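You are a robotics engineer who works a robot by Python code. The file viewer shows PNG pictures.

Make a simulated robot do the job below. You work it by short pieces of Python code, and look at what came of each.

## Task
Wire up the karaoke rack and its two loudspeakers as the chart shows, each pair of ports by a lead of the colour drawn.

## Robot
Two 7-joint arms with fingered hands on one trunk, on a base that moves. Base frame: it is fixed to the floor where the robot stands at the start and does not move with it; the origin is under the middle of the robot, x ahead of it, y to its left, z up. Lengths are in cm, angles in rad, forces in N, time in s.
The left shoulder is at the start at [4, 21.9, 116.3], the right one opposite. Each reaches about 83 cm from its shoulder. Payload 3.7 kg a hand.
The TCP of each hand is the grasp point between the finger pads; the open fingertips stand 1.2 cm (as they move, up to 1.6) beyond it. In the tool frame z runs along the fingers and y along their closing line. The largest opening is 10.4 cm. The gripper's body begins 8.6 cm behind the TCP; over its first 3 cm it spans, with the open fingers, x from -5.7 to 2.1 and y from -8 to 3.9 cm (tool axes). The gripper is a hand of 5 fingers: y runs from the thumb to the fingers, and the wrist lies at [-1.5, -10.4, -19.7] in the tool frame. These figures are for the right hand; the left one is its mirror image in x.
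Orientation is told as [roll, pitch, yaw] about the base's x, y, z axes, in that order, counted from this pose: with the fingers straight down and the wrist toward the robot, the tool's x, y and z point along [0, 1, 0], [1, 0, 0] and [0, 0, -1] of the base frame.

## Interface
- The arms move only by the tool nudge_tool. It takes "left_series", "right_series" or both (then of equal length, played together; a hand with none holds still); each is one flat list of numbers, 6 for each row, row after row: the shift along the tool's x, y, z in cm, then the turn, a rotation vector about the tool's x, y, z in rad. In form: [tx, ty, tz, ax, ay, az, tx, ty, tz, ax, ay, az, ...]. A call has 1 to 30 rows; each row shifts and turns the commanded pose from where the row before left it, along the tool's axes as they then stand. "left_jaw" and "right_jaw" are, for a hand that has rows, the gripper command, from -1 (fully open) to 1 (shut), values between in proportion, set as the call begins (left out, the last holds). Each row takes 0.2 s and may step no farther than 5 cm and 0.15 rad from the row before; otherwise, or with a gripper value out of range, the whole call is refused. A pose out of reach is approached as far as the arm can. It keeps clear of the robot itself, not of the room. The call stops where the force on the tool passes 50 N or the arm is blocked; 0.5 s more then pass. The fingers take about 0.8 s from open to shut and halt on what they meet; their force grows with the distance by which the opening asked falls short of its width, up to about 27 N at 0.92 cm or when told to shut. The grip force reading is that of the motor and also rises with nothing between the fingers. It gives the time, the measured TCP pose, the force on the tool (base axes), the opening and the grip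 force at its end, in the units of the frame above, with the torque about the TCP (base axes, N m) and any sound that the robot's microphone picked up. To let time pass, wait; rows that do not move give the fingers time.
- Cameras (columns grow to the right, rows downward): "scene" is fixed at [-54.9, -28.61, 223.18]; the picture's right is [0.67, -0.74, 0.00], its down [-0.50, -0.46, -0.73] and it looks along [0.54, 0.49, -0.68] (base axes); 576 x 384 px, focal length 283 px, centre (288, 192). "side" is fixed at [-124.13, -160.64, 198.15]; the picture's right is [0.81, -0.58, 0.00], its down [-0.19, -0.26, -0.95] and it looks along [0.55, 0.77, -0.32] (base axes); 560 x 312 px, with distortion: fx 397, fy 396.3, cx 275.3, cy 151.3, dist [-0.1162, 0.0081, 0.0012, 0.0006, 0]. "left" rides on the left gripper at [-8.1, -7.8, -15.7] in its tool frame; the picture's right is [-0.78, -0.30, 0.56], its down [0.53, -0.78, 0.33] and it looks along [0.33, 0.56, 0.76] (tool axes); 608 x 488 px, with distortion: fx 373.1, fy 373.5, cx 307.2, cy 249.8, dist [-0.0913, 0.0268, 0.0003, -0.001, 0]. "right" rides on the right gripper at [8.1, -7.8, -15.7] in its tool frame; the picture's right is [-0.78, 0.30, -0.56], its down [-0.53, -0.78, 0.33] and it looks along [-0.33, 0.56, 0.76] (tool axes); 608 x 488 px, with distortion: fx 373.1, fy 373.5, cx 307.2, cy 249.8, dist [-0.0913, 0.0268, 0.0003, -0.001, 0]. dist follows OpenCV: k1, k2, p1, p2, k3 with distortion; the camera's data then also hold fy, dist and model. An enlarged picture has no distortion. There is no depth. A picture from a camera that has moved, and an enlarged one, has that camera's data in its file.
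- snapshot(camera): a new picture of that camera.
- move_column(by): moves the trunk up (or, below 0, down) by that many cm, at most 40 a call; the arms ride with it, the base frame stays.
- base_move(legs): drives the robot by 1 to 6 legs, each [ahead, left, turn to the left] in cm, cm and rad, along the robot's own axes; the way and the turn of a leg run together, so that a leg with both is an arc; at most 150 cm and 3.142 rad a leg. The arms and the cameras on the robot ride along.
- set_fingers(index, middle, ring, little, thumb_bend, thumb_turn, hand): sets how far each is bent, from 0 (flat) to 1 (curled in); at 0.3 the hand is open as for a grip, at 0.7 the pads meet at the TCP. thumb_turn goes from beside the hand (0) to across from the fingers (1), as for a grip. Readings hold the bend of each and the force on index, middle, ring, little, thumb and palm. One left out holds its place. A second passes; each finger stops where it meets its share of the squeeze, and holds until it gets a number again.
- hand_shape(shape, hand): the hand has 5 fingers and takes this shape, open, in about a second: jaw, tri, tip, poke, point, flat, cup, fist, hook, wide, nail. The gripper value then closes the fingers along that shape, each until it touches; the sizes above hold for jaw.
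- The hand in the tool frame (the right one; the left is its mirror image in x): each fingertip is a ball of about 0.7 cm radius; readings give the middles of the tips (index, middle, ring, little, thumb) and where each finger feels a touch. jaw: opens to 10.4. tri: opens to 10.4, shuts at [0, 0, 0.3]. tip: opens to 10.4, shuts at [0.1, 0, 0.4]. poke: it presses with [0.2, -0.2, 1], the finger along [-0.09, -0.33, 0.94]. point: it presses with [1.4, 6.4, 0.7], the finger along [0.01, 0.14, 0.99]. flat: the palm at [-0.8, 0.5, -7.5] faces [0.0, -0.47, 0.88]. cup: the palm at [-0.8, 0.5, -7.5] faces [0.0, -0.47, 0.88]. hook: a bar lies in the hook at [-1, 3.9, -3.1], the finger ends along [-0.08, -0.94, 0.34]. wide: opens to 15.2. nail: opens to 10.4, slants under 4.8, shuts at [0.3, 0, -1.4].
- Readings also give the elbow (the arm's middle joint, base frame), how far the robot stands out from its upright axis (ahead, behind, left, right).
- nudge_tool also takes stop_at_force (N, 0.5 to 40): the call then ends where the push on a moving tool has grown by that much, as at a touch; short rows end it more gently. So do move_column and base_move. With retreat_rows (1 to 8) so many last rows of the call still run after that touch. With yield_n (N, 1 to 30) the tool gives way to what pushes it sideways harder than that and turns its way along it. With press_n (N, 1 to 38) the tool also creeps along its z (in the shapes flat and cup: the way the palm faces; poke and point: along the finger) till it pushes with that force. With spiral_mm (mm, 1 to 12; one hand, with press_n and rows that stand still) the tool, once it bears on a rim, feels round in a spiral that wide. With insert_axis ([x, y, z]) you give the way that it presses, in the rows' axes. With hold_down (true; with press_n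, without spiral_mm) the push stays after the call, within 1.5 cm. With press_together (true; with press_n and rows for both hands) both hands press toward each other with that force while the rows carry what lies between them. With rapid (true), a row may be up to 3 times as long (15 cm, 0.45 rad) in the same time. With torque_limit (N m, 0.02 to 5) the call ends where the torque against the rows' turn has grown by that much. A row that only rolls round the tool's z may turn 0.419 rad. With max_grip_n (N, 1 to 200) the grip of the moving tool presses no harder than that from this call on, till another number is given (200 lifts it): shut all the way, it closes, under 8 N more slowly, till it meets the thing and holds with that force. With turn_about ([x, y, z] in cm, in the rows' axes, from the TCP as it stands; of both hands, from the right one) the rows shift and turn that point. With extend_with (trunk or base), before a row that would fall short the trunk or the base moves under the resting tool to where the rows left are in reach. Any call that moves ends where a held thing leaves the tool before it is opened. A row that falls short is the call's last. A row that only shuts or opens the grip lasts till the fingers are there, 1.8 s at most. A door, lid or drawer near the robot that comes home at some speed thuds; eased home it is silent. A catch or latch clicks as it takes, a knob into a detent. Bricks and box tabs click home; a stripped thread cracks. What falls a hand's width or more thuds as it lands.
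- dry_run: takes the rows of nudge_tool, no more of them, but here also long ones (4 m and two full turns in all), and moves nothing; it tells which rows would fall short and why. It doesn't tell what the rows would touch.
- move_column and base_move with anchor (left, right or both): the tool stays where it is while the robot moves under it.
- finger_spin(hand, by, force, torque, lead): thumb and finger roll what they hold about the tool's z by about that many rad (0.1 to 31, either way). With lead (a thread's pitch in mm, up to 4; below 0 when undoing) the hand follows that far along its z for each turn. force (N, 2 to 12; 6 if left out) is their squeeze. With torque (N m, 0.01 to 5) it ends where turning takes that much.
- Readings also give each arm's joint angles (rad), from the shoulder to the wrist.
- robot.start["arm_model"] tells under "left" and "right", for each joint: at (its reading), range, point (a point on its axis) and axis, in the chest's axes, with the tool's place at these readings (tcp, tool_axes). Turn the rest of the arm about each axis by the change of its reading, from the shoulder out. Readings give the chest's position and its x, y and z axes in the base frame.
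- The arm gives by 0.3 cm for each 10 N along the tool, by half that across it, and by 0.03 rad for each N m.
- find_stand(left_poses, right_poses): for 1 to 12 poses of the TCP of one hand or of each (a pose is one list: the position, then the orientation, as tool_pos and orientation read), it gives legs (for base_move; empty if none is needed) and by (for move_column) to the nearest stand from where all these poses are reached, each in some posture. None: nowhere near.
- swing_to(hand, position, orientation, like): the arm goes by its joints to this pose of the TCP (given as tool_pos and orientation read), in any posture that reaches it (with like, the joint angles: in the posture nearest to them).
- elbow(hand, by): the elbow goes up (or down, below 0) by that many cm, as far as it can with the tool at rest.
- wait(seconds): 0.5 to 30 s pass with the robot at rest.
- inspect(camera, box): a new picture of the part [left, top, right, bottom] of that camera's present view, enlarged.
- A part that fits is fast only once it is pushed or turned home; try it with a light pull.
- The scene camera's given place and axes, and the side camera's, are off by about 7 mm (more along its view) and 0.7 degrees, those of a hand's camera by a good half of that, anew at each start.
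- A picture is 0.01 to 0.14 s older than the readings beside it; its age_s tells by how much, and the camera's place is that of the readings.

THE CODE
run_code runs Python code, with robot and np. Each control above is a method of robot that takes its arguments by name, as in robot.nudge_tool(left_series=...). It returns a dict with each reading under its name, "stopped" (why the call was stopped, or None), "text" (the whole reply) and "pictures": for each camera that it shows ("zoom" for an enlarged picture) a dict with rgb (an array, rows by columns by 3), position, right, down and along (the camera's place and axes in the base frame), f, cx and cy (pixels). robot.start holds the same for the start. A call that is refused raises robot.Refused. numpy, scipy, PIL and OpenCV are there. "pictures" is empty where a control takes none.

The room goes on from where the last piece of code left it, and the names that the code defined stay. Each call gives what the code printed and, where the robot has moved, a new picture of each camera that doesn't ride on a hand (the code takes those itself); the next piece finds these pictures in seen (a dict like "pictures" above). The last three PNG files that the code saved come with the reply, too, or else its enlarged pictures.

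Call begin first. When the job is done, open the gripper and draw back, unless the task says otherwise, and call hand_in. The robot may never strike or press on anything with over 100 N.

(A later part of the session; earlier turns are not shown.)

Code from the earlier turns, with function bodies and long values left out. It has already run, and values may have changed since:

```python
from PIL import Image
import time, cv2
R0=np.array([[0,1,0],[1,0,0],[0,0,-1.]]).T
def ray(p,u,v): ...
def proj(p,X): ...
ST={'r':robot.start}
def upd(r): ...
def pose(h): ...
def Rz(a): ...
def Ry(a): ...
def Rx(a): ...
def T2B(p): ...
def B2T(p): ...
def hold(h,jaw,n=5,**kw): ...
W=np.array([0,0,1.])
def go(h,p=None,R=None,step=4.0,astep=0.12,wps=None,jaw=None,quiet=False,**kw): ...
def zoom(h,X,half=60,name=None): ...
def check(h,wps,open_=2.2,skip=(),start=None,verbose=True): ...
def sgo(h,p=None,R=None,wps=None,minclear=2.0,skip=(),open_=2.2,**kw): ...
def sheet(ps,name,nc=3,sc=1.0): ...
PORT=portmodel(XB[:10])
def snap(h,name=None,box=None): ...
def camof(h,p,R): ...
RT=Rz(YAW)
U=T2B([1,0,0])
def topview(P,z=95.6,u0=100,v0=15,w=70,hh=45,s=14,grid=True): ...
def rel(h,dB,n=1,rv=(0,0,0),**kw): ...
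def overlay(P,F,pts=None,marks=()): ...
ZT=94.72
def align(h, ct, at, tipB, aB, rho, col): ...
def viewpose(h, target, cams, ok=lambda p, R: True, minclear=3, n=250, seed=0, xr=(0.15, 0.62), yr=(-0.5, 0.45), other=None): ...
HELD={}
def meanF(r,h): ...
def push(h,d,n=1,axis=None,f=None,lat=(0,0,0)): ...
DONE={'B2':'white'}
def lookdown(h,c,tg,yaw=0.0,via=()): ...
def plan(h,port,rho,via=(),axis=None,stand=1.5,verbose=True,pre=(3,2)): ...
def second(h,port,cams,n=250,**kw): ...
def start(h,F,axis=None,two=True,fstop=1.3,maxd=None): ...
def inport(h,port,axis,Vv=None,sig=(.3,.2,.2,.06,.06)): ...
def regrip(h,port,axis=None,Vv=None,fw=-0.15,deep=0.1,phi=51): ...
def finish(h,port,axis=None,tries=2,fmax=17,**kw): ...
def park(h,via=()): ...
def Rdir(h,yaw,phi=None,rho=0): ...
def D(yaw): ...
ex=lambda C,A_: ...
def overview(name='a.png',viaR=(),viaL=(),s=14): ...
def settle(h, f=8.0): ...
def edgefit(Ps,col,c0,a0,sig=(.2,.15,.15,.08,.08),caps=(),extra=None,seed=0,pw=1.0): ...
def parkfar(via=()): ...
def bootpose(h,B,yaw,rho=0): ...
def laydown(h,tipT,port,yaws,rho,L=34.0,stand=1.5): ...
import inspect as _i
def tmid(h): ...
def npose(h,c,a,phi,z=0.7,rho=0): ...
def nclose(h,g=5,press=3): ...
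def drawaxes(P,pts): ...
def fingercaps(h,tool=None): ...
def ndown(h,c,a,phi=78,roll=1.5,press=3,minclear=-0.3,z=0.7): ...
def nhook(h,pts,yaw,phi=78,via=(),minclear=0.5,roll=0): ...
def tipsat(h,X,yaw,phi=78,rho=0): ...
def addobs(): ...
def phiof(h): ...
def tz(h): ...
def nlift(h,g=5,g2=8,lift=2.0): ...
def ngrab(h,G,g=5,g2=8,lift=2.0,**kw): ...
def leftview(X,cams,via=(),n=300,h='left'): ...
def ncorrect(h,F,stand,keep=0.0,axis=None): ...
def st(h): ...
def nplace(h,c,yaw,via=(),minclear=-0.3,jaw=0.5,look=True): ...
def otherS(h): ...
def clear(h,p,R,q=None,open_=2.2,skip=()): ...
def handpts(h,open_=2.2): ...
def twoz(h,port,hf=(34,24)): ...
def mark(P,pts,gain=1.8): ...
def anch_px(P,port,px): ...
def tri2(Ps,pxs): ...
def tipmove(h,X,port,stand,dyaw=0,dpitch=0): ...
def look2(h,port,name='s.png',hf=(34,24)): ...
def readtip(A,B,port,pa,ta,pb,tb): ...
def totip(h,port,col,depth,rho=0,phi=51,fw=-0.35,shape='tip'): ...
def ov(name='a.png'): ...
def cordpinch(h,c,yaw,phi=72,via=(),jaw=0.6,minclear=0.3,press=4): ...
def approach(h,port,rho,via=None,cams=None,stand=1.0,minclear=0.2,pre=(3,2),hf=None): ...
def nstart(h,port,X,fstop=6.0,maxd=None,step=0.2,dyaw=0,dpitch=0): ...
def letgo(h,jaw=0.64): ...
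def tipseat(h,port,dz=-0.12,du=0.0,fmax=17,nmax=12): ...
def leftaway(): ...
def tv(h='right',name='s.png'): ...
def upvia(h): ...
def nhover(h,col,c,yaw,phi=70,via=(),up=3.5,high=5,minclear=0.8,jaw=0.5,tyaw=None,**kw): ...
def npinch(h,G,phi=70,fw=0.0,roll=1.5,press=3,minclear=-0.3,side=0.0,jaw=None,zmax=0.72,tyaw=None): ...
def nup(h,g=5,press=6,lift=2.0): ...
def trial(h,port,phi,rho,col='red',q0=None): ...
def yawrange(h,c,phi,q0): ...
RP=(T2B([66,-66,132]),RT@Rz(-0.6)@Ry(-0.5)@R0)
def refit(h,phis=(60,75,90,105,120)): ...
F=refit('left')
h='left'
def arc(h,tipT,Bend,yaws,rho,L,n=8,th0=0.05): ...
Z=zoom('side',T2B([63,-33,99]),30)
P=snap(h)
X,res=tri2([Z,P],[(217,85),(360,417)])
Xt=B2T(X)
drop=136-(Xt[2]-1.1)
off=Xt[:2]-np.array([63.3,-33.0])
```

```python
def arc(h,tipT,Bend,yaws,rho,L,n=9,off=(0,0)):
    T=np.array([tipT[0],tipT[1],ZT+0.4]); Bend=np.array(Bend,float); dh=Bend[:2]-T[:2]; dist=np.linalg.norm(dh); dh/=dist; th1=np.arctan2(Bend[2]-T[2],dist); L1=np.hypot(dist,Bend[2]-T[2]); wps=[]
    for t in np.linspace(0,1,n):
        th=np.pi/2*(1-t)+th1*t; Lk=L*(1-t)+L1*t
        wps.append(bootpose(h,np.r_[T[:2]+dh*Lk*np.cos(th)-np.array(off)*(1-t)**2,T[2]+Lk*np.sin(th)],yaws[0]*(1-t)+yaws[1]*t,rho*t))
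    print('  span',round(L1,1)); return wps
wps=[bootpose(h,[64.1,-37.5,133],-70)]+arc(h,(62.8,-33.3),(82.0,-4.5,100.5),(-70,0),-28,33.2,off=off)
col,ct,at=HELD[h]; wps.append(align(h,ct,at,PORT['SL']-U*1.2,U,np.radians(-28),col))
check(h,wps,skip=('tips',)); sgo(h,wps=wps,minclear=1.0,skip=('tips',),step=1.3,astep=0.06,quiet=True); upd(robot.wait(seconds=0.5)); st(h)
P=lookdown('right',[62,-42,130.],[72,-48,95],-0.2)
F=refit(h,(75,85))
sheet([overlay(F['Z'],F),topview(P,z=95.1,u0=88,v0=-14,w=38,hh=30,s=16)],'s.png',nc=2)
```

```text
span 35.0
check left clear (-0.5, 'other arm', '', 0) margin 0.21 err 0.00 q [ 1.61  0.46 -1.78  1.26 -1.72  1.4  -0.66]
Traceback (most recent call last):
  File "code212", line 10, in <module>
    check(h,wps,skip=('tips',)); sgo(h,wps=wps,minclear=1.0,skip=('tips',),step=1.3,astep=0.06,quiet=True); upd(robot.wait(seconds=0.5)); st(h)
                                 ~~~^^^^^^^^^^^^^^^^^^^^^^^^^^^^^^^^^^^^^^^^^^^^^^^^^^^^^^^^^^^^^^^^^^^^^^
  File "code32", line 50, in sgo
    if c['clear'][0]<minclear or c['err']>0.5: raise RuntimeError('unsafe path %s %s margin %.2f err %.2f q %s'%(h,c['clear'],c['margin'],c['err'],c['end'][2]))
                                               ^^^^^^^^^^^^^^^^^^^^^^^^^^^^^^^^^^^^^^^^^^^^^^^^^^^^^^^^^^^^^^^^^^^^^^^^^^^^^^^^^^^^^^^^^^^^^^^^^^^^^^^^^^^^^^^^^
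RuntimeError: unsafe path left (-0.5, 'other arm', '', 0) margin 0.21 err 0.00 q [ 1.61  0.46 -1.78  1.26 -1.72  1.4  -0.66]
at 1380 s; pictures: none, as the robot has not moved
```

```python
RP2=(T2B([62,-80,130]),RT@Rz(-0.9)@Ry(-0.6)@R0); print(check('right',[RP2])['clear']); sgo('right',*RP2,quiet=True)
check(h,wps,skip=('tips',)); sgo(h,wps=wps,minclear=1.0,skip=('tips',),step=1.3,astep=0.06,quiet=True); upd(robot.wait(seconds=0.5)); st(h)
P=lookdown('right',[62,-42,130.],[72,-48,95],-0.2,via=[RP])
F=refit(h,(75,85))
sheet([overlay(F['Z'],F),topview(P,z=95.1,u0=88,v0=-14,w=38,hh=30,s=16)],'s.png',nc=2)
```

```text
check right clear (10.8, 'other arm', '', 0) margin 0.21 err 0.00 q [ 1.91  1.66 -1.18  2.11 -2.44  1.7  -2.19]
(10.8, 'other arm', '', 0)
check left clear (1.8, 'table', 'hand', 2) margin 0.21 err 0.00 q [ 1.61  0.46 -1.77  1.26 -1.72  1.4  -0.66]
   10.5 10.3 [-0.44, 0.92, -1.35] [-0.22, -1.27, -1.48] F [ 0.2 -0.1 -0.1] gf 10.2 w 0.66 [0.75, 1.0, 1.0, 1.0, 0.5, 1.0]
    75 -> 77.4 [-0.45 -0.18 -1.28] [-0.98 -0.04  0.22] [(0.35, 95)]
    85 -> 77.5 [-0.45 -0.18 -1.28] [-0.98 -0.04  0.22] [(0.35, 95)]
at 1402 s; pictures: scene, side, s.png
```

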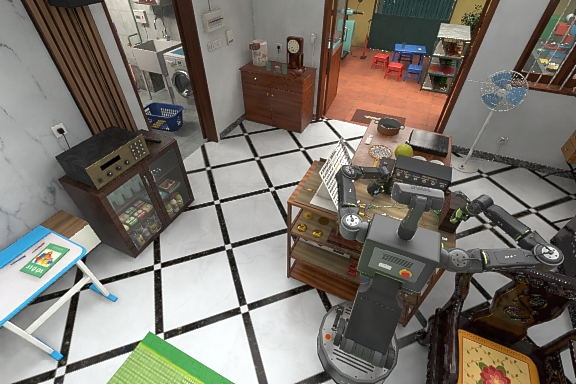

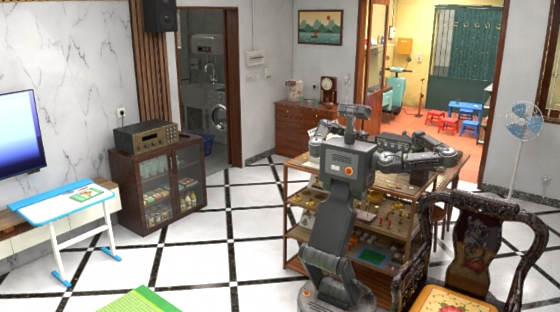

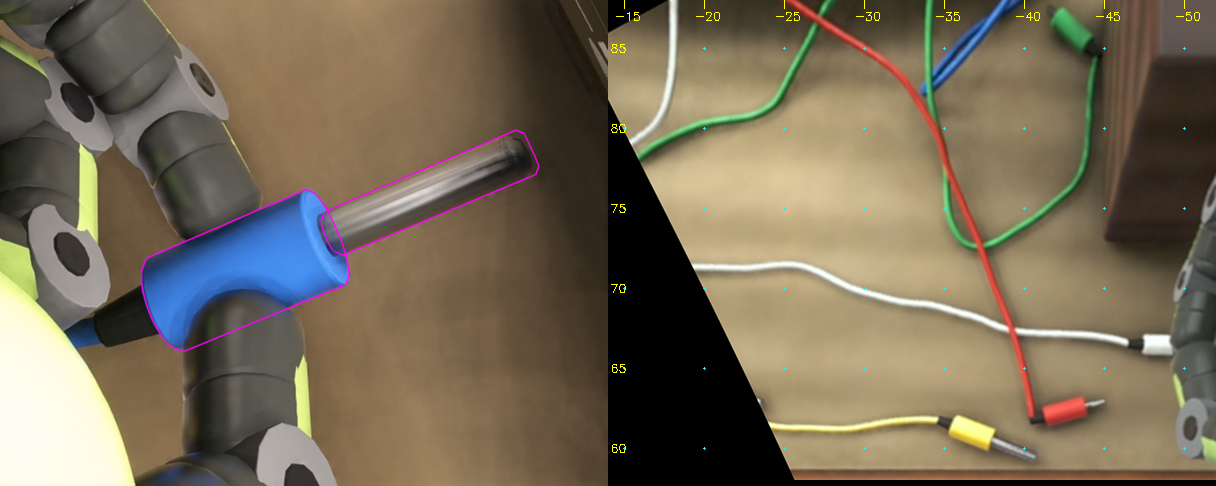

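```python
second(h,'SL',[[72,-36,114],[70,-34,116],[74,-36,118]])
A,B=look2(h,'SL',hf=(60,36)); Image.fromarray(np.hstack([snap('right')['rgb'],snap('left')['rgb']])).save('b.png')
```

```text
no second view 10
None None
at 1402 s; pictures: s.png, b.png
```

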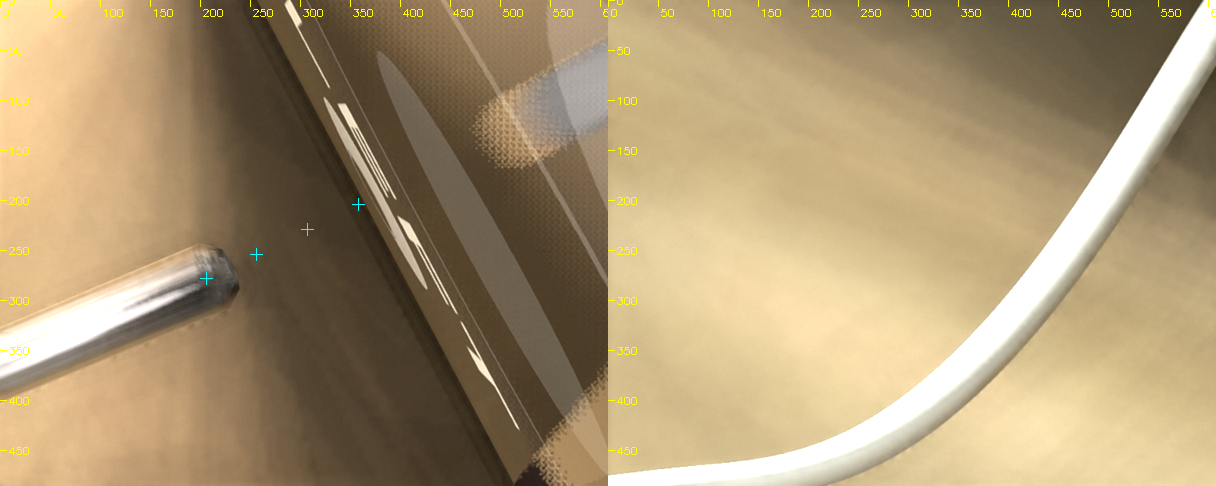

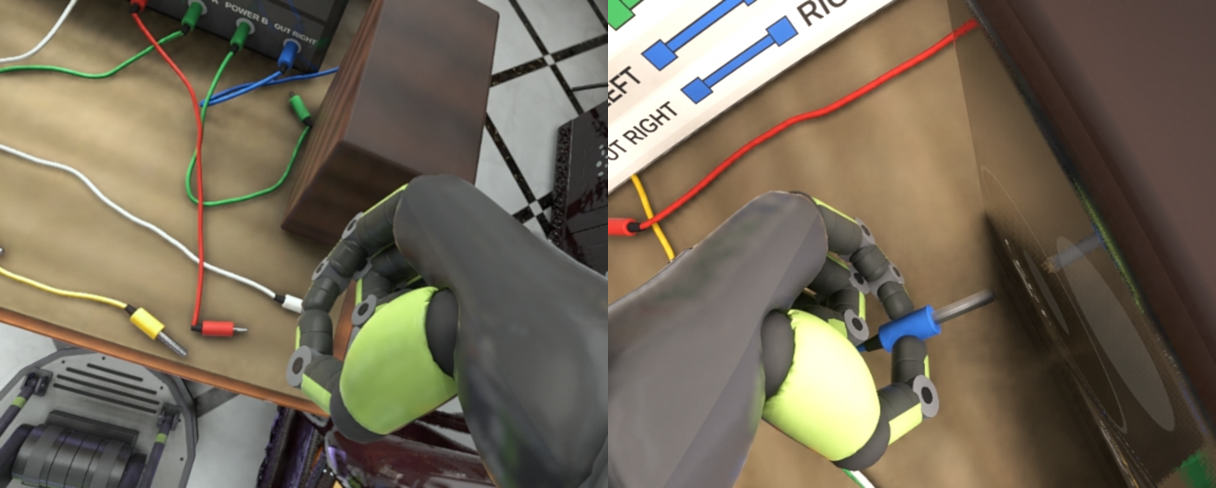

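```python
def findview(h,X,cams,vias=((),),n=500,minclear=2.0,seed=0,**kw):
    o=viewpose(h,X,cams,n=n,minclear=2.5,seed=seed,**kw); print('  candidates',len(o))
    for x in o[:12]:
        for via in vias:
            w=[(v_[0],x[2] if v_[1] is None else v_[1]) for v_ in via]+[(x[1],x[2])]
            c=check(h,w,verbose=False)
            if c['clear'][0]>minclear and c['err']<0.3 and c['margin']>0.1:
                r=go(h,wps=w,quiet=True); upd(robot.wait(seconds=0.5)); print('  cam',B2T(camof(h,*pose(h))[0]),'tcp',B2T(pose(h)[0])); return True
    print('  no view',c['clear'],c['err'],c['margin']); return False
ok=findview('right',PORT['SL']-U*1.5,[[70,-34,114],[66,-32,116],[72,-34,118]],vias=((),[(T2B([66,-40,120]),None)],[(T2B([66,-34,120]),None)]))
A,B=look2(h,'SL',hf=(50,30)); Image.fromarray(np.hstack([snap('right')['rgb'],snap('left')['rgb']])).save('b.png')
```

```text
candidates 42
  cam [ 67.92 -30.77 120.35] tcp [ 76.23 -29.38 103.55]
None SL
at 1406 s; pictures: scene, side, s.png, b.png
```

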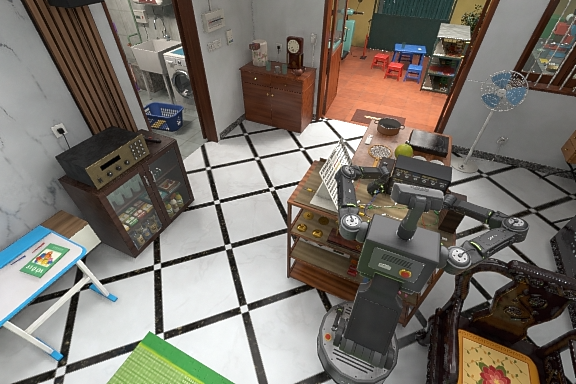

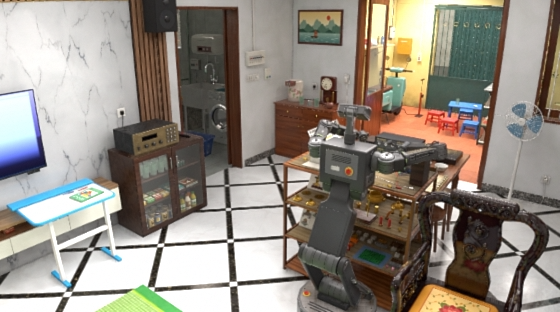

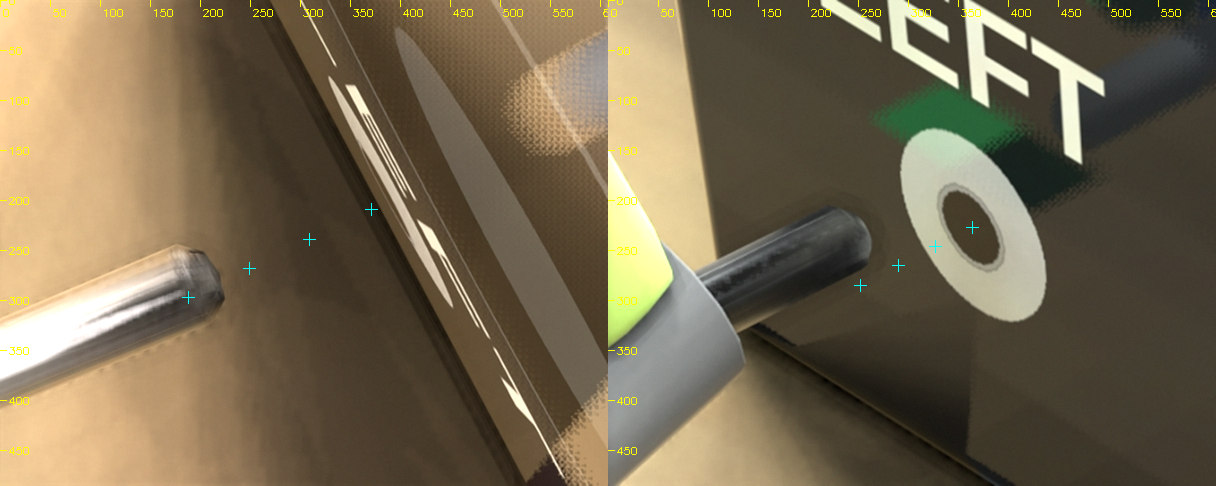

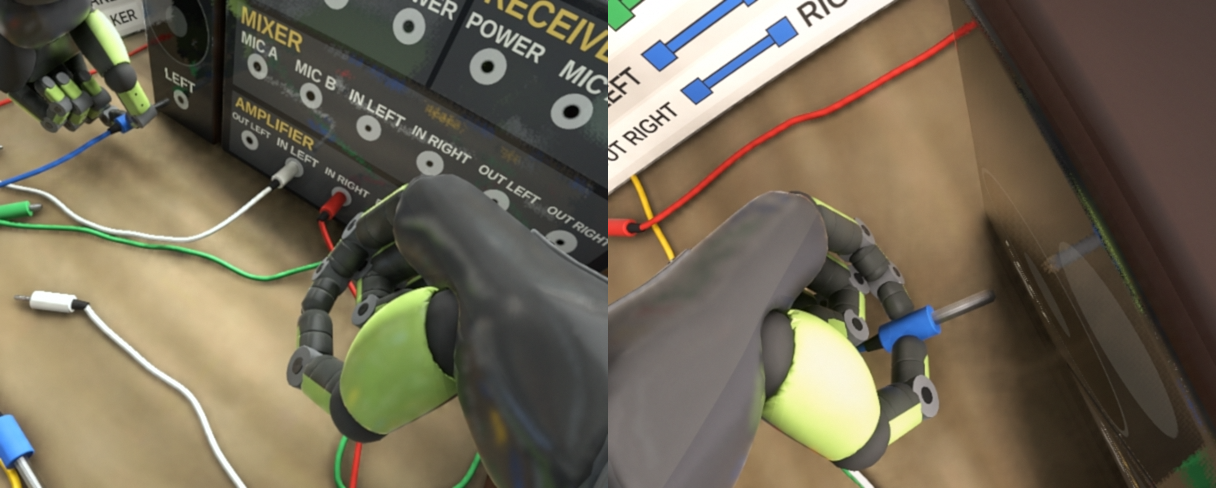

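```python
def readdir(A,B,la,lb):
    ns=[np.cross(ray(P,*l[0])[1],ray(P,*l[1])[1]) for P,l in ((A,la),(B,lb))]; ns=[n/np.linalg.norm(n) for n in ns]
    a=np.cross(ns[0],ns[1]); sn=np.linalg.norm(a); a=a/sn*np.sign(a@U); t=B2T(a); y,pt=np.degrees(np.arctan2(t[1],t[0])),np.degrees(np.arcsin(t[2]))
    print('  dir yaw %.1f pitch %.1f (planes %.0f deg apart)'%(y,pt,np.degrees(np.arcsin(sn)))); return y,pt
X=readtip(A,B,'SL',(391,191.5),(218,275),None,(251,232))
y,pt=readdir(A,B,((0,362),(218,275)),((105,297),(251,232)))
tipmove(h,X,'SL',0.5,dyaw=-y*0.8,dpitch=-pt*0.6); A,B=look2(h,'SL',hf=(50,30))
```

```text
tip-port [-1.4   0.04  0.52] [0.001, 0.001] pinch->tip yaw -2.9 pitch 3.6
  dir yaw -4.0 pitch 0.3 (planes 54 deg apart)
None SL
at 1408 s; pictures: scene, side, s.png
```

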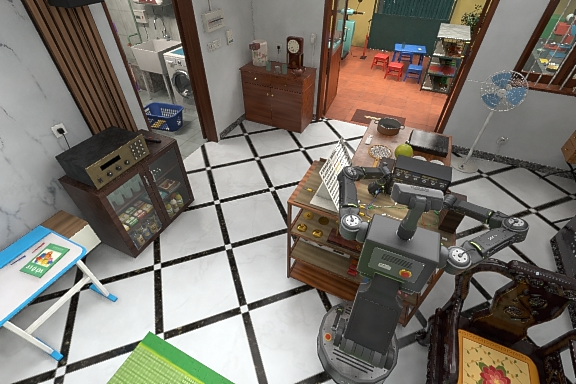

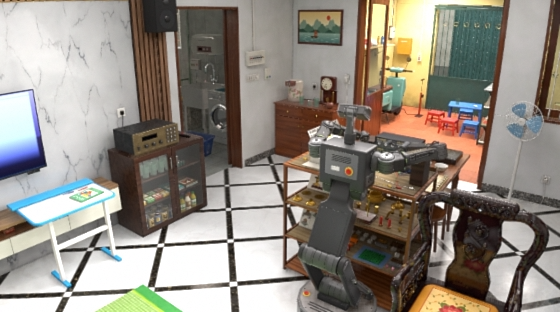

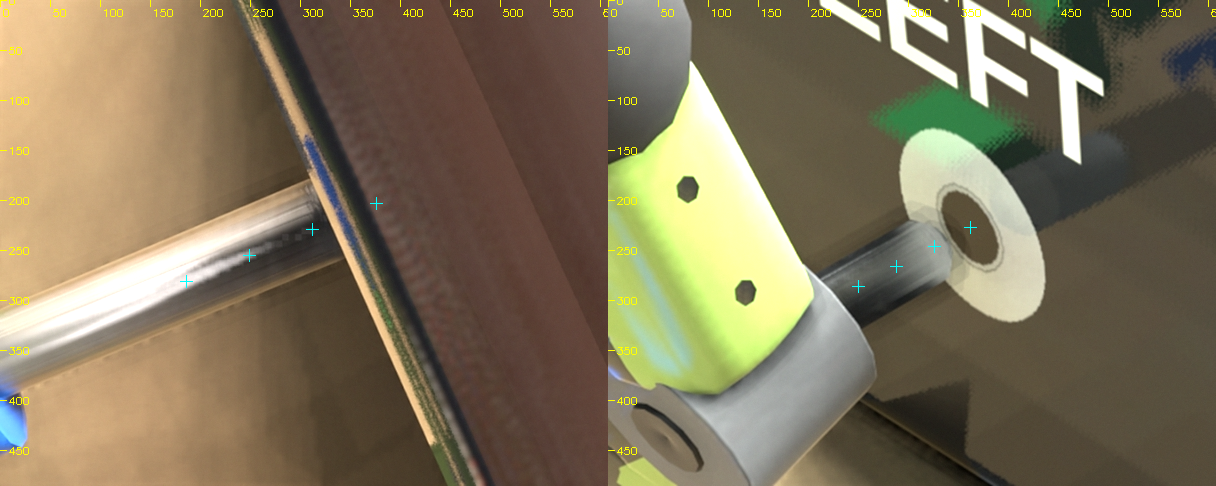

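```python
def pushin(h,fstop,n,step=0.25,lat0=(0,0,0),gain=35):
    for k in range(n):
        Fm=meanF(ST['r'],h); Fl=Fm-U*(Fm@U); y=pose(h)[1][:,1]; fy=Fm@y
        lat=y*np.clip(fy/gain,-.06,.06)*(abs(fy)>0.9)+np.asarray(lat0)*(k==0)
        r=push(h,step,lat=lat)
        if -meanF(r,h)@U>fstop or r['snd'] or abs(r[h+'_fingertips'][0][0])>0.8 or r[h+'_finger forces'][0]<2: break
    st(h); return r
u0=B2T(pose(h)[0]); r=pushin(h,5,12,lat0=W*0.04); print(B2T(pose(h)[0])-u0)
Z=zoom('right',PORT['SL']-U*1.5,60); sheet([mark(Z,[(PORT['SL'],(0,255,255))],1.3),snap(h)],'s.png',nc=2)
```

```text
push 0.25  uvz [85.96 -7.13 96.61] F [-0.6 -0.3 -0.2] T [-0.01  0.01  0.  ] fing 10.6 10.2  
  push 0.25  uvz [86.25 -7.13 96.52] F [0.  0.  0.1] T [-0.02 -0.    0.01] fing 10.6 10.4  
  push 0.25  uvz [86.45 -7.09 96.62] F [-0.   0.2 -0.4] T [-0.01  0.03 -0.01] fing 10.6 10.3  
  push 0.25  uvz [86.73 -7.11 96.44] F [-0.2  0.  -0.2] T [ 0.01 -0.01 -0.05] fing 10.6 10.4  
  push 0.25  uvz [87.01 -7.1  96.53] F [ 0.1  0.2 -0.2] T [-0.03  0.05  0.  ] fing 10.6 10.5  
  push 0.25  uvz [87.16 -7.12 96.51] F [-1.5  0.2  0.4] T [-0.01  0.    0.03] fing 10.8 10.7  
  push 0.25  uvz [87.29 -7.08 96.43] F [-3.7  0.5  0.1] T [-0.   -0.01  0.  ] fing 21.3 20.5  
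  push 0.25  uvz [87.67 -7.16 96.55] F [-2.6 -0.1  0. ] T [ 0.01 -0.08  0.02] fing 21.5 20.7  
  push 0.25  uvz [87.95 -7.18 96.54] F [-2.1 -0.3  0.1] T [-0.04 -0.06 -0.03] fing 21.5 20.9  
  push 0.25  uvz [88.09 -7.06 96.63] F [-4.5 -0.6  0.7] T [ 0.01 -0.09 -0.05] fing 20.4 20.9  
  push 0.25  uvz [88.22 -7.03 96.6 ] F [-6.5 -0.9  1.1] T [ 0.02 -0.04 -0.01] fing 20.4 21.0  
   20.4 21.0 [-0.26, 0.91, -1.27] [-0.2, -1.3, -1.46] F [-6.5 -0.9  1.1] gf 22.6 w 0.66 [0.75, 1.0, 1.0, 1.0, 0.5, 1.0]
[2.38 0.07 0.13]
at 1420 s; pictures: scene, side, s.png
```

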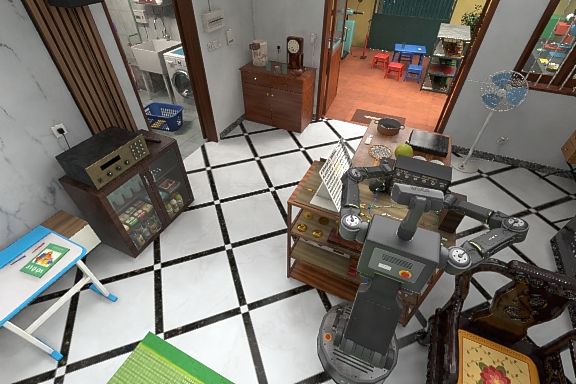

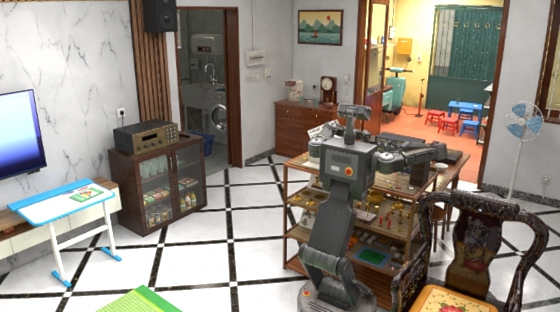

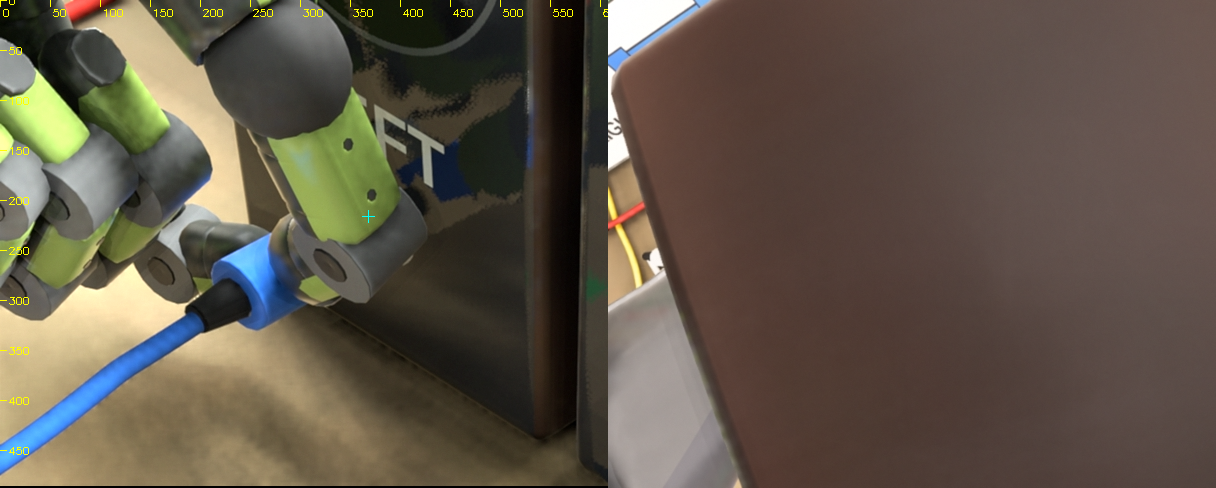

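```python
def shiftpx(Z0,Z1,box):
    g0=cv2.cvtColor(np.asarray(Z0['rgb']),cv2.COLOR_RGB2GRAY); g1=cv2.cvtColor(np.asarray(Z1['rgb']),cv2.COLOR_RGB2GRAY); x0,y0,x1,y1=box
    m=cv2.matchTemplate(g1,g0[y0:y1,x0:x1],cv2.TM_CCOEFF_NORMED); _,s,_,l=cv2.minMaxLoc(m); return l[0]-x0,l[1]-y0,round(s,2)
Z0=Z; sc=proj(Z0,PORT['SL']+U)-proj(Z0,PORT['SL']); print('px per cm',sc)
for k in range(8):
    r=pushin(h,99,1,step=0.25); Z1=zoom('right',PORT['SL']-U*1.5,60); s=shiftpx(Z0,Z1,(500,380,570,460)); print('   speaker moved %.2f cm'%(np.array(s[:2])@sc/(sc@sc)),s)
    if r['snd'] or -meanF(r,h)@U>17 or np.array(s[:2])@sc/(sc@sc)>0.9: break
sheet([mark(Z1,[(PORT['SL'],(0,255,255))],1.3),snap('right')],'s.png',nc=2)
```

```text
px per cm [ 35.81 -18.64]
  push 0.25  uvz [88.42 -7.09 96.56] F [-8.5 -0.9  1.3] T [ 0.02 -0.1   0.  ] fing 21.1 20.9  
   21.1 20.9 [-0.26, 0.91, -1.27] [-0.2, -1.32, -1.56] F [-8.5 -0.9  1.3] gf 21.5 w 0.67 [0.75, 1.0, 1.0, 1.0, 0.5, 1.0]
   speaker moved 0.16 cm (5, -4, 0.98)
  push 0.25  uvz [88.67 -7.18 96.59] F [-9.9 -0.2  1. ] T [ 0.06 -0.12  0.03] fing 21.5 21.0  
   21.5 21.0 [-0.26, 0.91, -1.27] [-0.2, -1.32, -1.56] F [-9.9 -0.2  1. ] gf 21.8 w 0.67 [0.75, 1.0, 1.0, 1.0, 0.5, 1.0]
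   speaker moved 0.29 cm (9, -8, 0.96)
  push 0.25  uvz [88.94 -7.1  96.58] F [-8.5 -0.1  1.1] T [-0.   -0.11 -0.01] fing 21.9 21.5  
   21.9 21.5 [-0.26, 0.91, -1.27] [-0.2, -1.32, -1.56] F [-8.5 -0.1  1.1] gf 21.3 w 0.67 [0.75, 1.0, 1.0, 1.0, 0.5, 1.0]
   speaker moved 0.31 cm (10, -8, 0.94)
  push 0.25  uvz [89.26 -7.03 96.53] F [-7.7 -0.   0.8] T [-0.02 -0.13  0.04] fing 22.0 20.7  
   22.0 20.7 [-0.26, 0.91, -1.27] [-0.21, -1.28, -1.56] F [-7.7 -0.   0.8] gf 21.9 w 0.58 [0.75, 1.0, 1.0, 1.0, 0.5, 1.0]
   speaker moved 0.23 cm (7, -7, 0.96)
  push 0.25  uvz [89.46 -7.06 96.56] F [-8.  -0.3  1. ] T [-0.01 -0.12  0.01] fing 22.1 20.9  
   22.1 20.9 [-0.26, 0.91, -1.27] [-0.21, -1.28, -1.56] F [-8.  -0.3  1. ] gf 22.6 w 0.58 [0.75, 1.0, 1.0, 1.0, 0.5, 1.0]
   speaker moved 0.25 cm (7, -8, 0.96)
  push 0.25  uvz [89.78 -7.13 96.63] F [-9.4  0.8  1.9] T [-0.02 -0.12  0.02] fing 22.0 21.0 ['heard: snap'] 
   22.0 21.0 [-0.26, 0.91, -1.27] [-0.21, -1.28, -1.56] F [-9.4  0.8  1.9] gf 21.9 w 0.58 [0.75, 1.0, 1.0, 1.0, 0.5, 1.0]
   speaker moved 0.32 cm (10, -9, 0.96)
at 1427 s; pictures: scene, side, s.png
```

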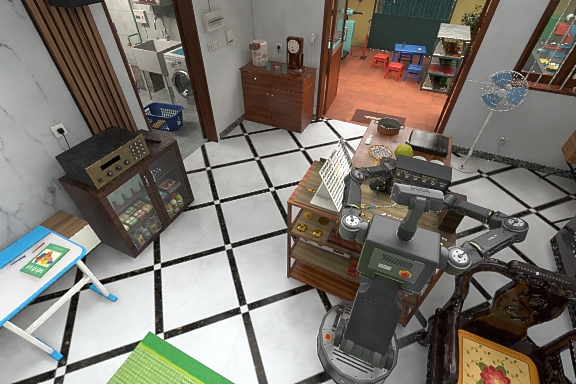

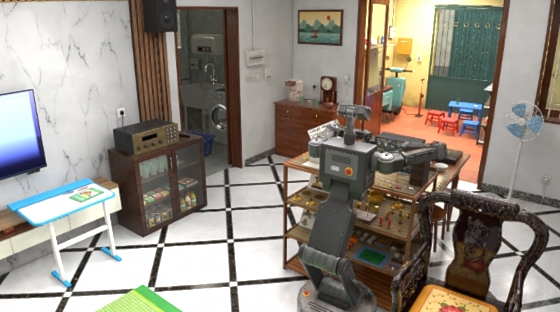

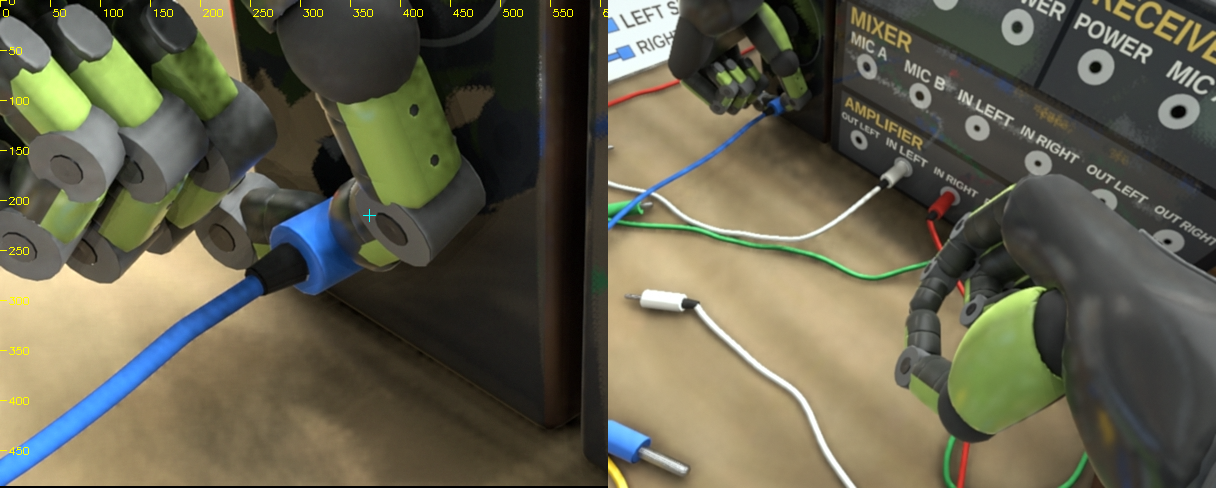

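```python
def nrelease(h,port,jaw=0.62,up=4.0,back=2.5):
    for k in range(5):
        fa=-meanF(ST['r'],h)@U
        if fa<-1.5: break
        r=rel(h,-U*min(0.45,0.15+max(fa,0)/22)); r=upd(robot.wait(seconds=0.5))
    print('  pull test %.1f N'%(meanF(ST['r'],h)@U),ST['r'][h+'_finger forces'][0])
    r=rel(h,U*0.12); r=hold(h,jaw,n=3,max_grip_n=200); upd(robot.wait(seconds=0.5))
    p,R=pose(h); upv=-R[:,2]; upv=upv-U*(upv@U); upv/=np.linalg.norm(upv)
    go(h,wps=[(p+upv*1.8-U*0.6,R),(p+upv*up-U*back,R)],step=1.2,quiet=True); upd(robot.wait(seconds=0.5))
    DONE[port]=HELD[h][0]; addobs()
PORT['SL']=PORT['SL']+U*0.3
nrelease(h,'SL',jaw=0.52)
p,R=pose(h); sgo(h,wps=[(p-U*5+W*3,R)],minclear=1.0,quiet=True)
sheet([zoom('right',PORT['SL']-U*1.5,50),zoom('left',PORT['SL']-U*1.5,70)],'s.png',nc=2)
Pl,Pr=ov()
```

```text
pull test 3.3 N 22.9
at 1443 s; pictures: scene, side, s.png, a.png
```

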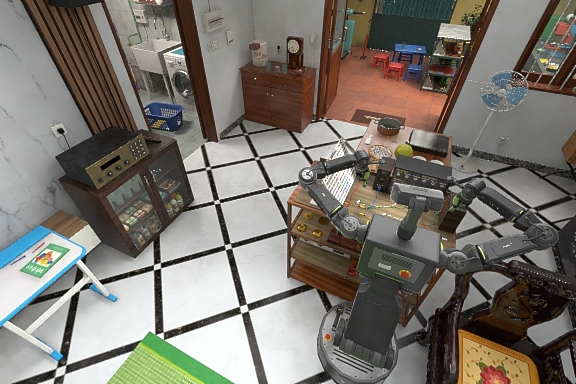

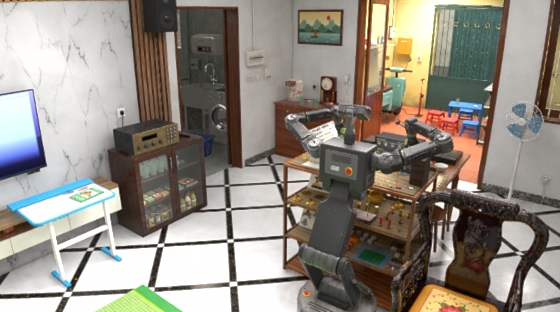

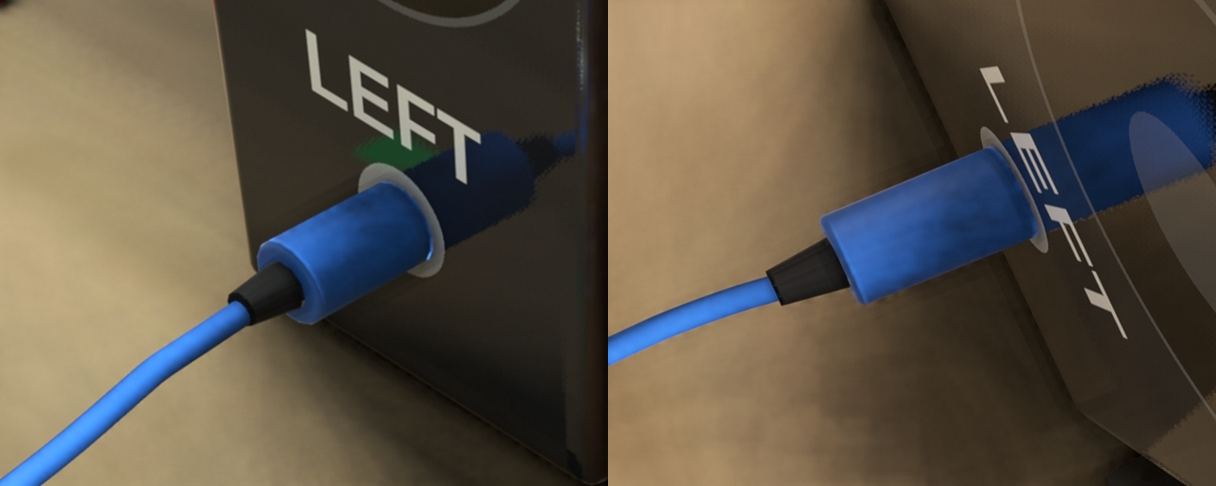

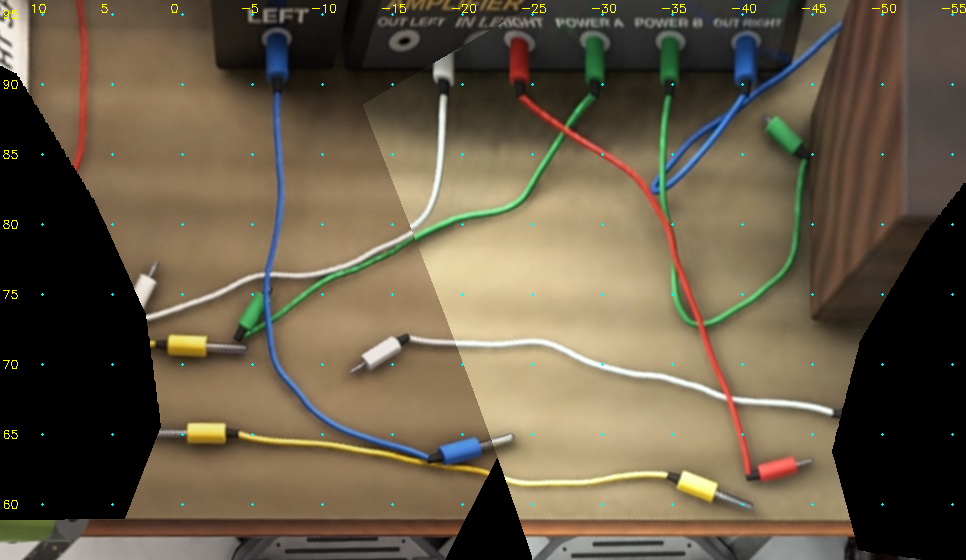

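```python
sgo('right',*RP,quiet=True); h='left'
P=nhook(h,[(63.0,-23.0),(65.0,-22.4),(66.6,-21.2)],10,phi=72,via=[(T2B([63,-18,112]),Rdir(h,-10,np.radians(72)))])
sheet([P,topview(P,z=95.2,u0=74,v0=-10,w=22,hh=17,s=27)],'s.png',nc=2)
```

```text
check left clear (11.8, 'spkR', 'arm', 63) margin 0.19 err 0.00 q [ 1.87 -0.14 -2.06  1.58 -1.4   1.75  0.28]
  hook dz 0.08 [0.0, 0.1, 0.0, 0.1, 0.0, 0.0]
at 1462 s; pictures: scene, side, s.png
```

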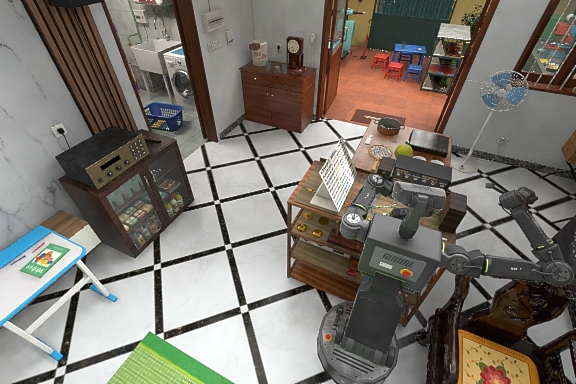

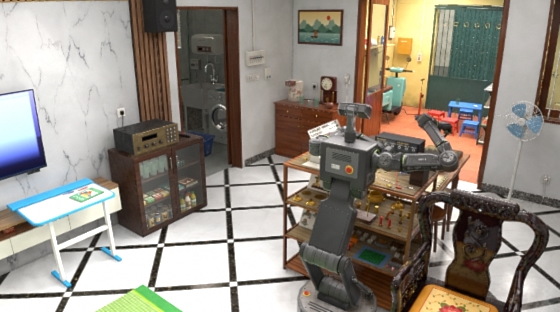

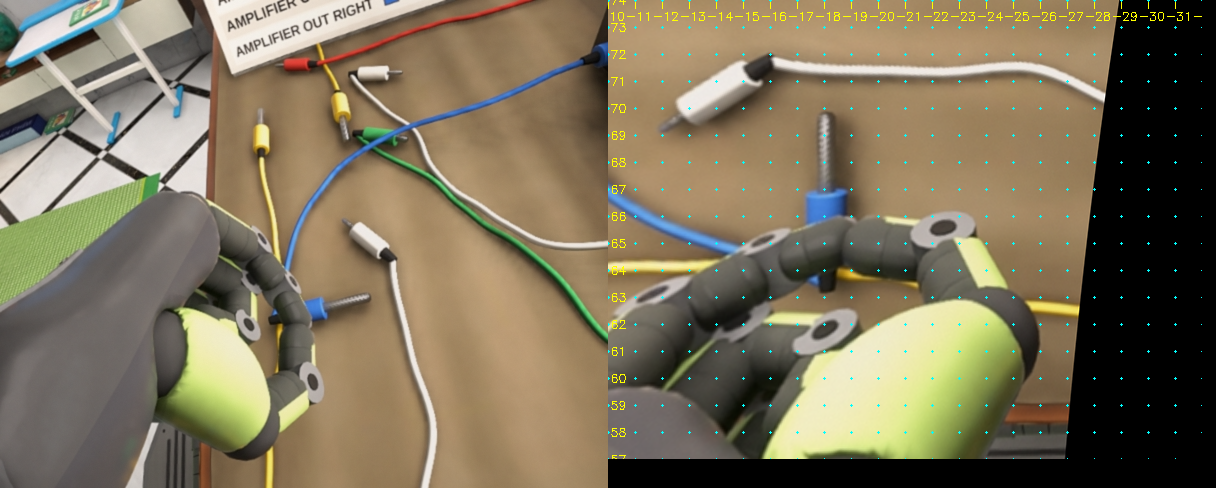

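```python
r=hold(h,0.47,n=4,max_grip_n=200)
G=nhover(h,'blue',(65.7,-18.1),0,phi=61,jaw=0.47,high=0)
a,G2=npinch(h,G,phi=61,fw=0.0,roll=1.0,zmax=0.8)
F=nup(h,g=6,press=5); F=refit(h,(55,65))
sheet([overlay(G['Z'],G),ST['Zd'],overlay(F['Z'],F),snap(h)],'s.png',nc=2)
for rho in (-10,-20,-30): wps,c=plan(h,'B1',rho)
```

```text
blue c [ 65.53 -18.13  95.38] yaw 1.8 pitch -3.9 r 0.700 L 2.600 [(0.37, 117)]
  tips z-ZT [0.55 0.55] F [-0.9  0.1  3.8] [0.0, 0.0, 0.0, 0.0, 4.1, 0.0] [None, None, None, None, [0.21, -2.38, -0.64]]
  closed  [12.1, 0.0, 0.1, 0.0, 11.6, 0.0] 0.72 [0.36 0.52]
  held 4.8 4.9 ct [-0.25 -0.31 -1.38] at [-0.84  0.04  0.55] [(0.34, 99)] tips [-0.36, 0.83, -1.3] [-0.35, -1.59, -1.46]
  phi 56.9 [ 0.06 -0.08]
   4.8 4.9 [-0.36, 0.83, -1.3] [-0.35, -1.59, -1.46] F [-0.3 -0.2 -0.4] gf 2.6 w 0.75 [0.75, 0.97, 0.99, 1.0, 0.5, 1.0]
    55 -> 53.6 [-0.24 -0.34 -1.41] [-0.8   0.06  0.59] [(0.33, 98)]
    65 -> 53.6 [-0.24 -0.34 -1.4 ] [-0.8   0.06  0.59] [(0.34, 97)]
check left clear (0.5, 'rack', 'hand', 2) margin 0.31 err 0.00 q [ 1.62  0.09 -1.98  1.16 -2.11  1.41 -0.16]
check left clear (0.5, 'rack', 'hand', 2) margin 0.33 err 0.00 q [ 1.6   0.19 -1.92  1.24 -2.09  1.31 -0.12]
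check left clear (0.5, 'rack', 'hand', 2) margin 0.34 err 0.00 q [ 1.57  0.28 -1.84  1.29 -2.08  1.21 -0.1 ]
at 1475 s; pictures: scene, side, s.png
```

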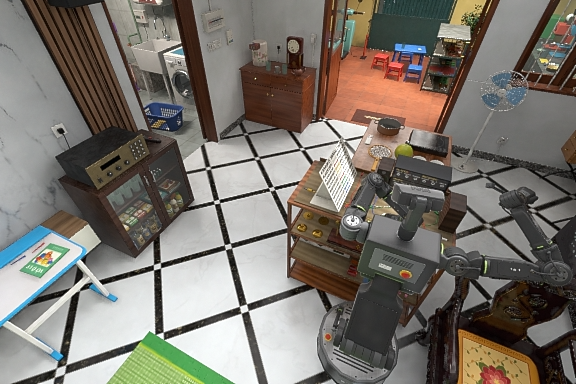

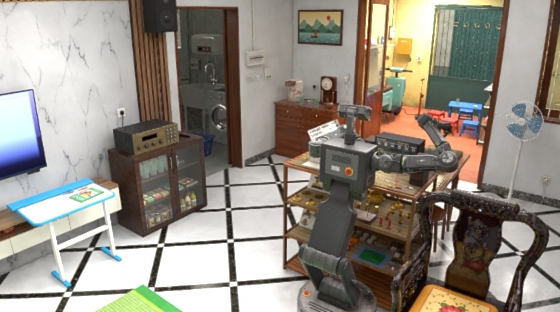

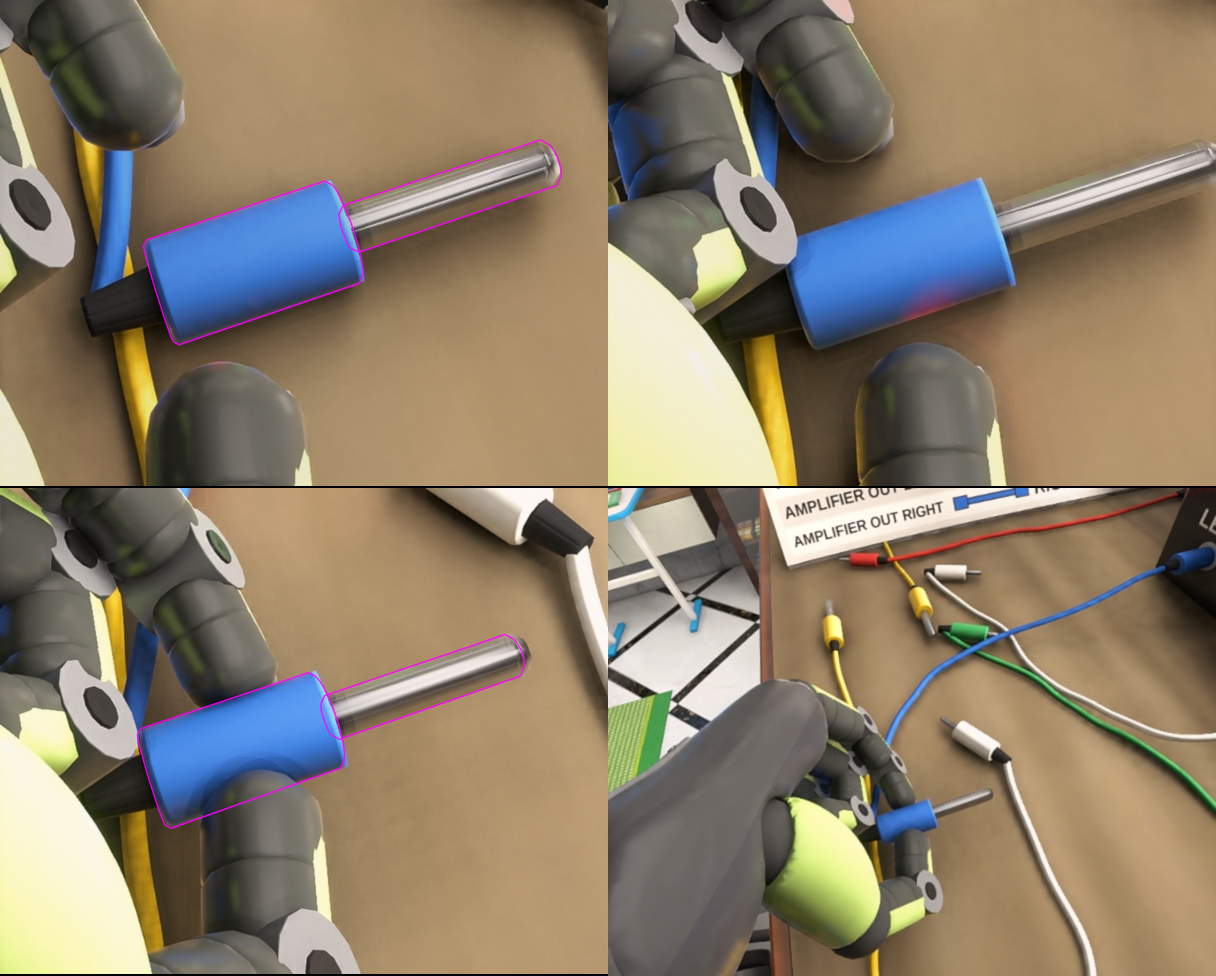

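```python
col,ct,at=HELD[h]; at=np.array([-np.sin(np.radians(56)),0.04,np.cos(np.radians(56))]); HELD[h]=(col,ct,at/np.linalg.norm(at))
p,R=pose(h)
wps,c=plan(h,'B1',-20,via=[(p+W*5,R),(p+W*7+U*8,R)],stand=1.2)
sgo(h,wps=wps,minclear=0.4,skip=('tips',),open_=1.3,step=1.5,astep=0.07,quiet=True); upd(robot.wait(seconds=0.5)); st(h)
RV=(T2B([66,-48,122]),RT@Rz(-0.2)@R0)
sgo('right',*RV,quiet=True)
def rview(port,cams): return findview('right',PORT[port]-U*1.5,cams,vias=((),[(T2B([66,-40,120]),None)],[(T2B([64,-38,122]),None)]))
rview('B1',[[70,-40,118],[68,-40,120],[66,-38,118]])
A,B=look2(h,'B1',hf=(50,30))
```

```text
check left clear (0.6, 'rack', 'hand', 2) margin 0.28 err 0.00 q [ 1.6   0.17 -1.9   1.19 -2.04  1.33 -0.18]
   4.9 4.7 [-0.36, 0.83, -1.3] [-0.35, -1.59, -1.46] F [-0.1  0.2 -0.1] gf 2.8 w 0.68 [0.75, 0.97, 0.99, 1.0, 0.5, 1.0]
  candidates 27
  cam [ 69.06 -33.02 119.24] tcp [ 82.74 -35.65 106.63]
None B1
at 1485 s; pictures: scene, side, s.png
```

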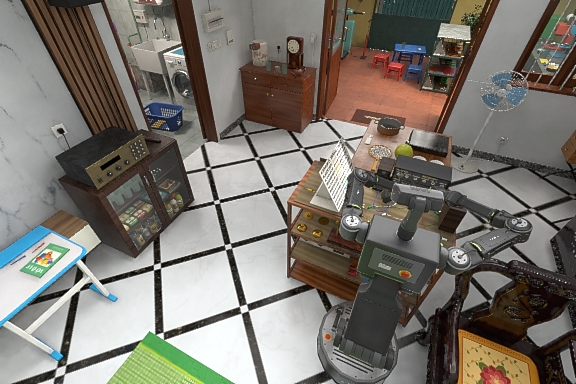

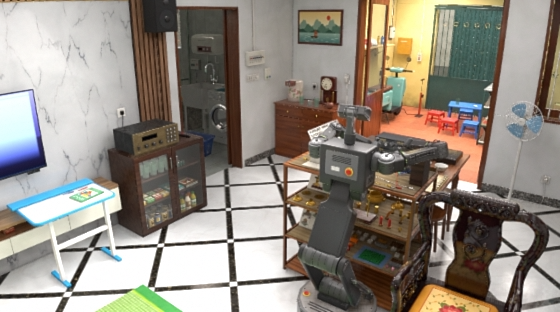

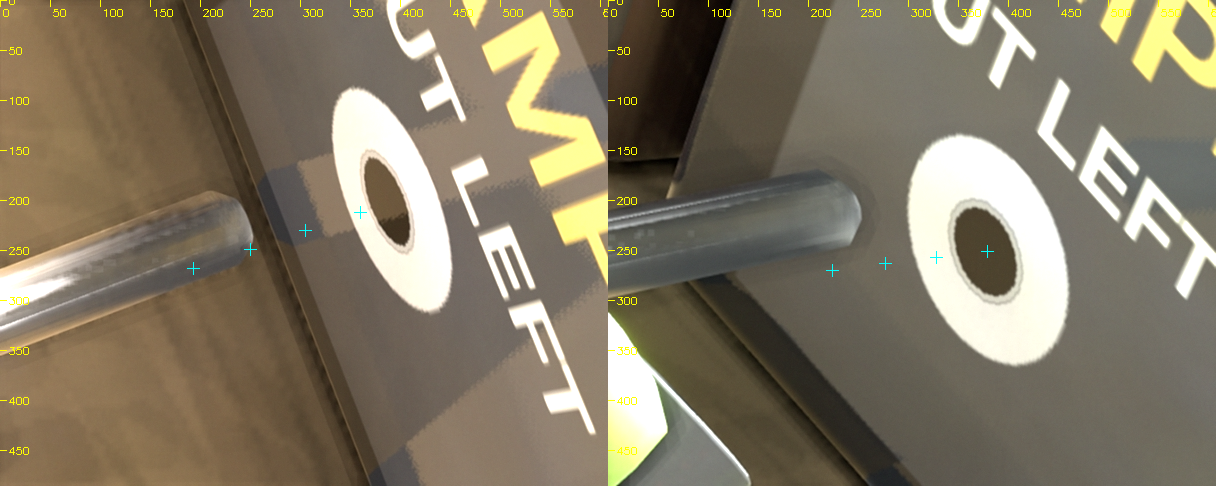

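```python
X=readtip(A,B,'B1',(392,200),(245,222),None,(245,206))
y,pt=readdir(A,B,((0,312),(245,222)),((0,255),(245,206)))
tipmove(h,X,'B1',0.4,dyaw=-y*0.8,dpitch=-pt*0.7); A,B=look2(h,'B1',hf=(50,30)); print(clear(h,pose(h)[0]+U*2,pose(h)[1],open_=1.4,skip=('tips',)))
```

```text
tip-port [-1.4   0.16  0.55] [0.03, 0.03] pinch->tip yaw 2.2 pitch 7.1
  dir yaw 1.4 pitch 5.0 (planes 36 deg apart)
None B1
(1.1, 'pB2', 'hand', 10)
at 1486 s; pictures: scene, side, s.png
```

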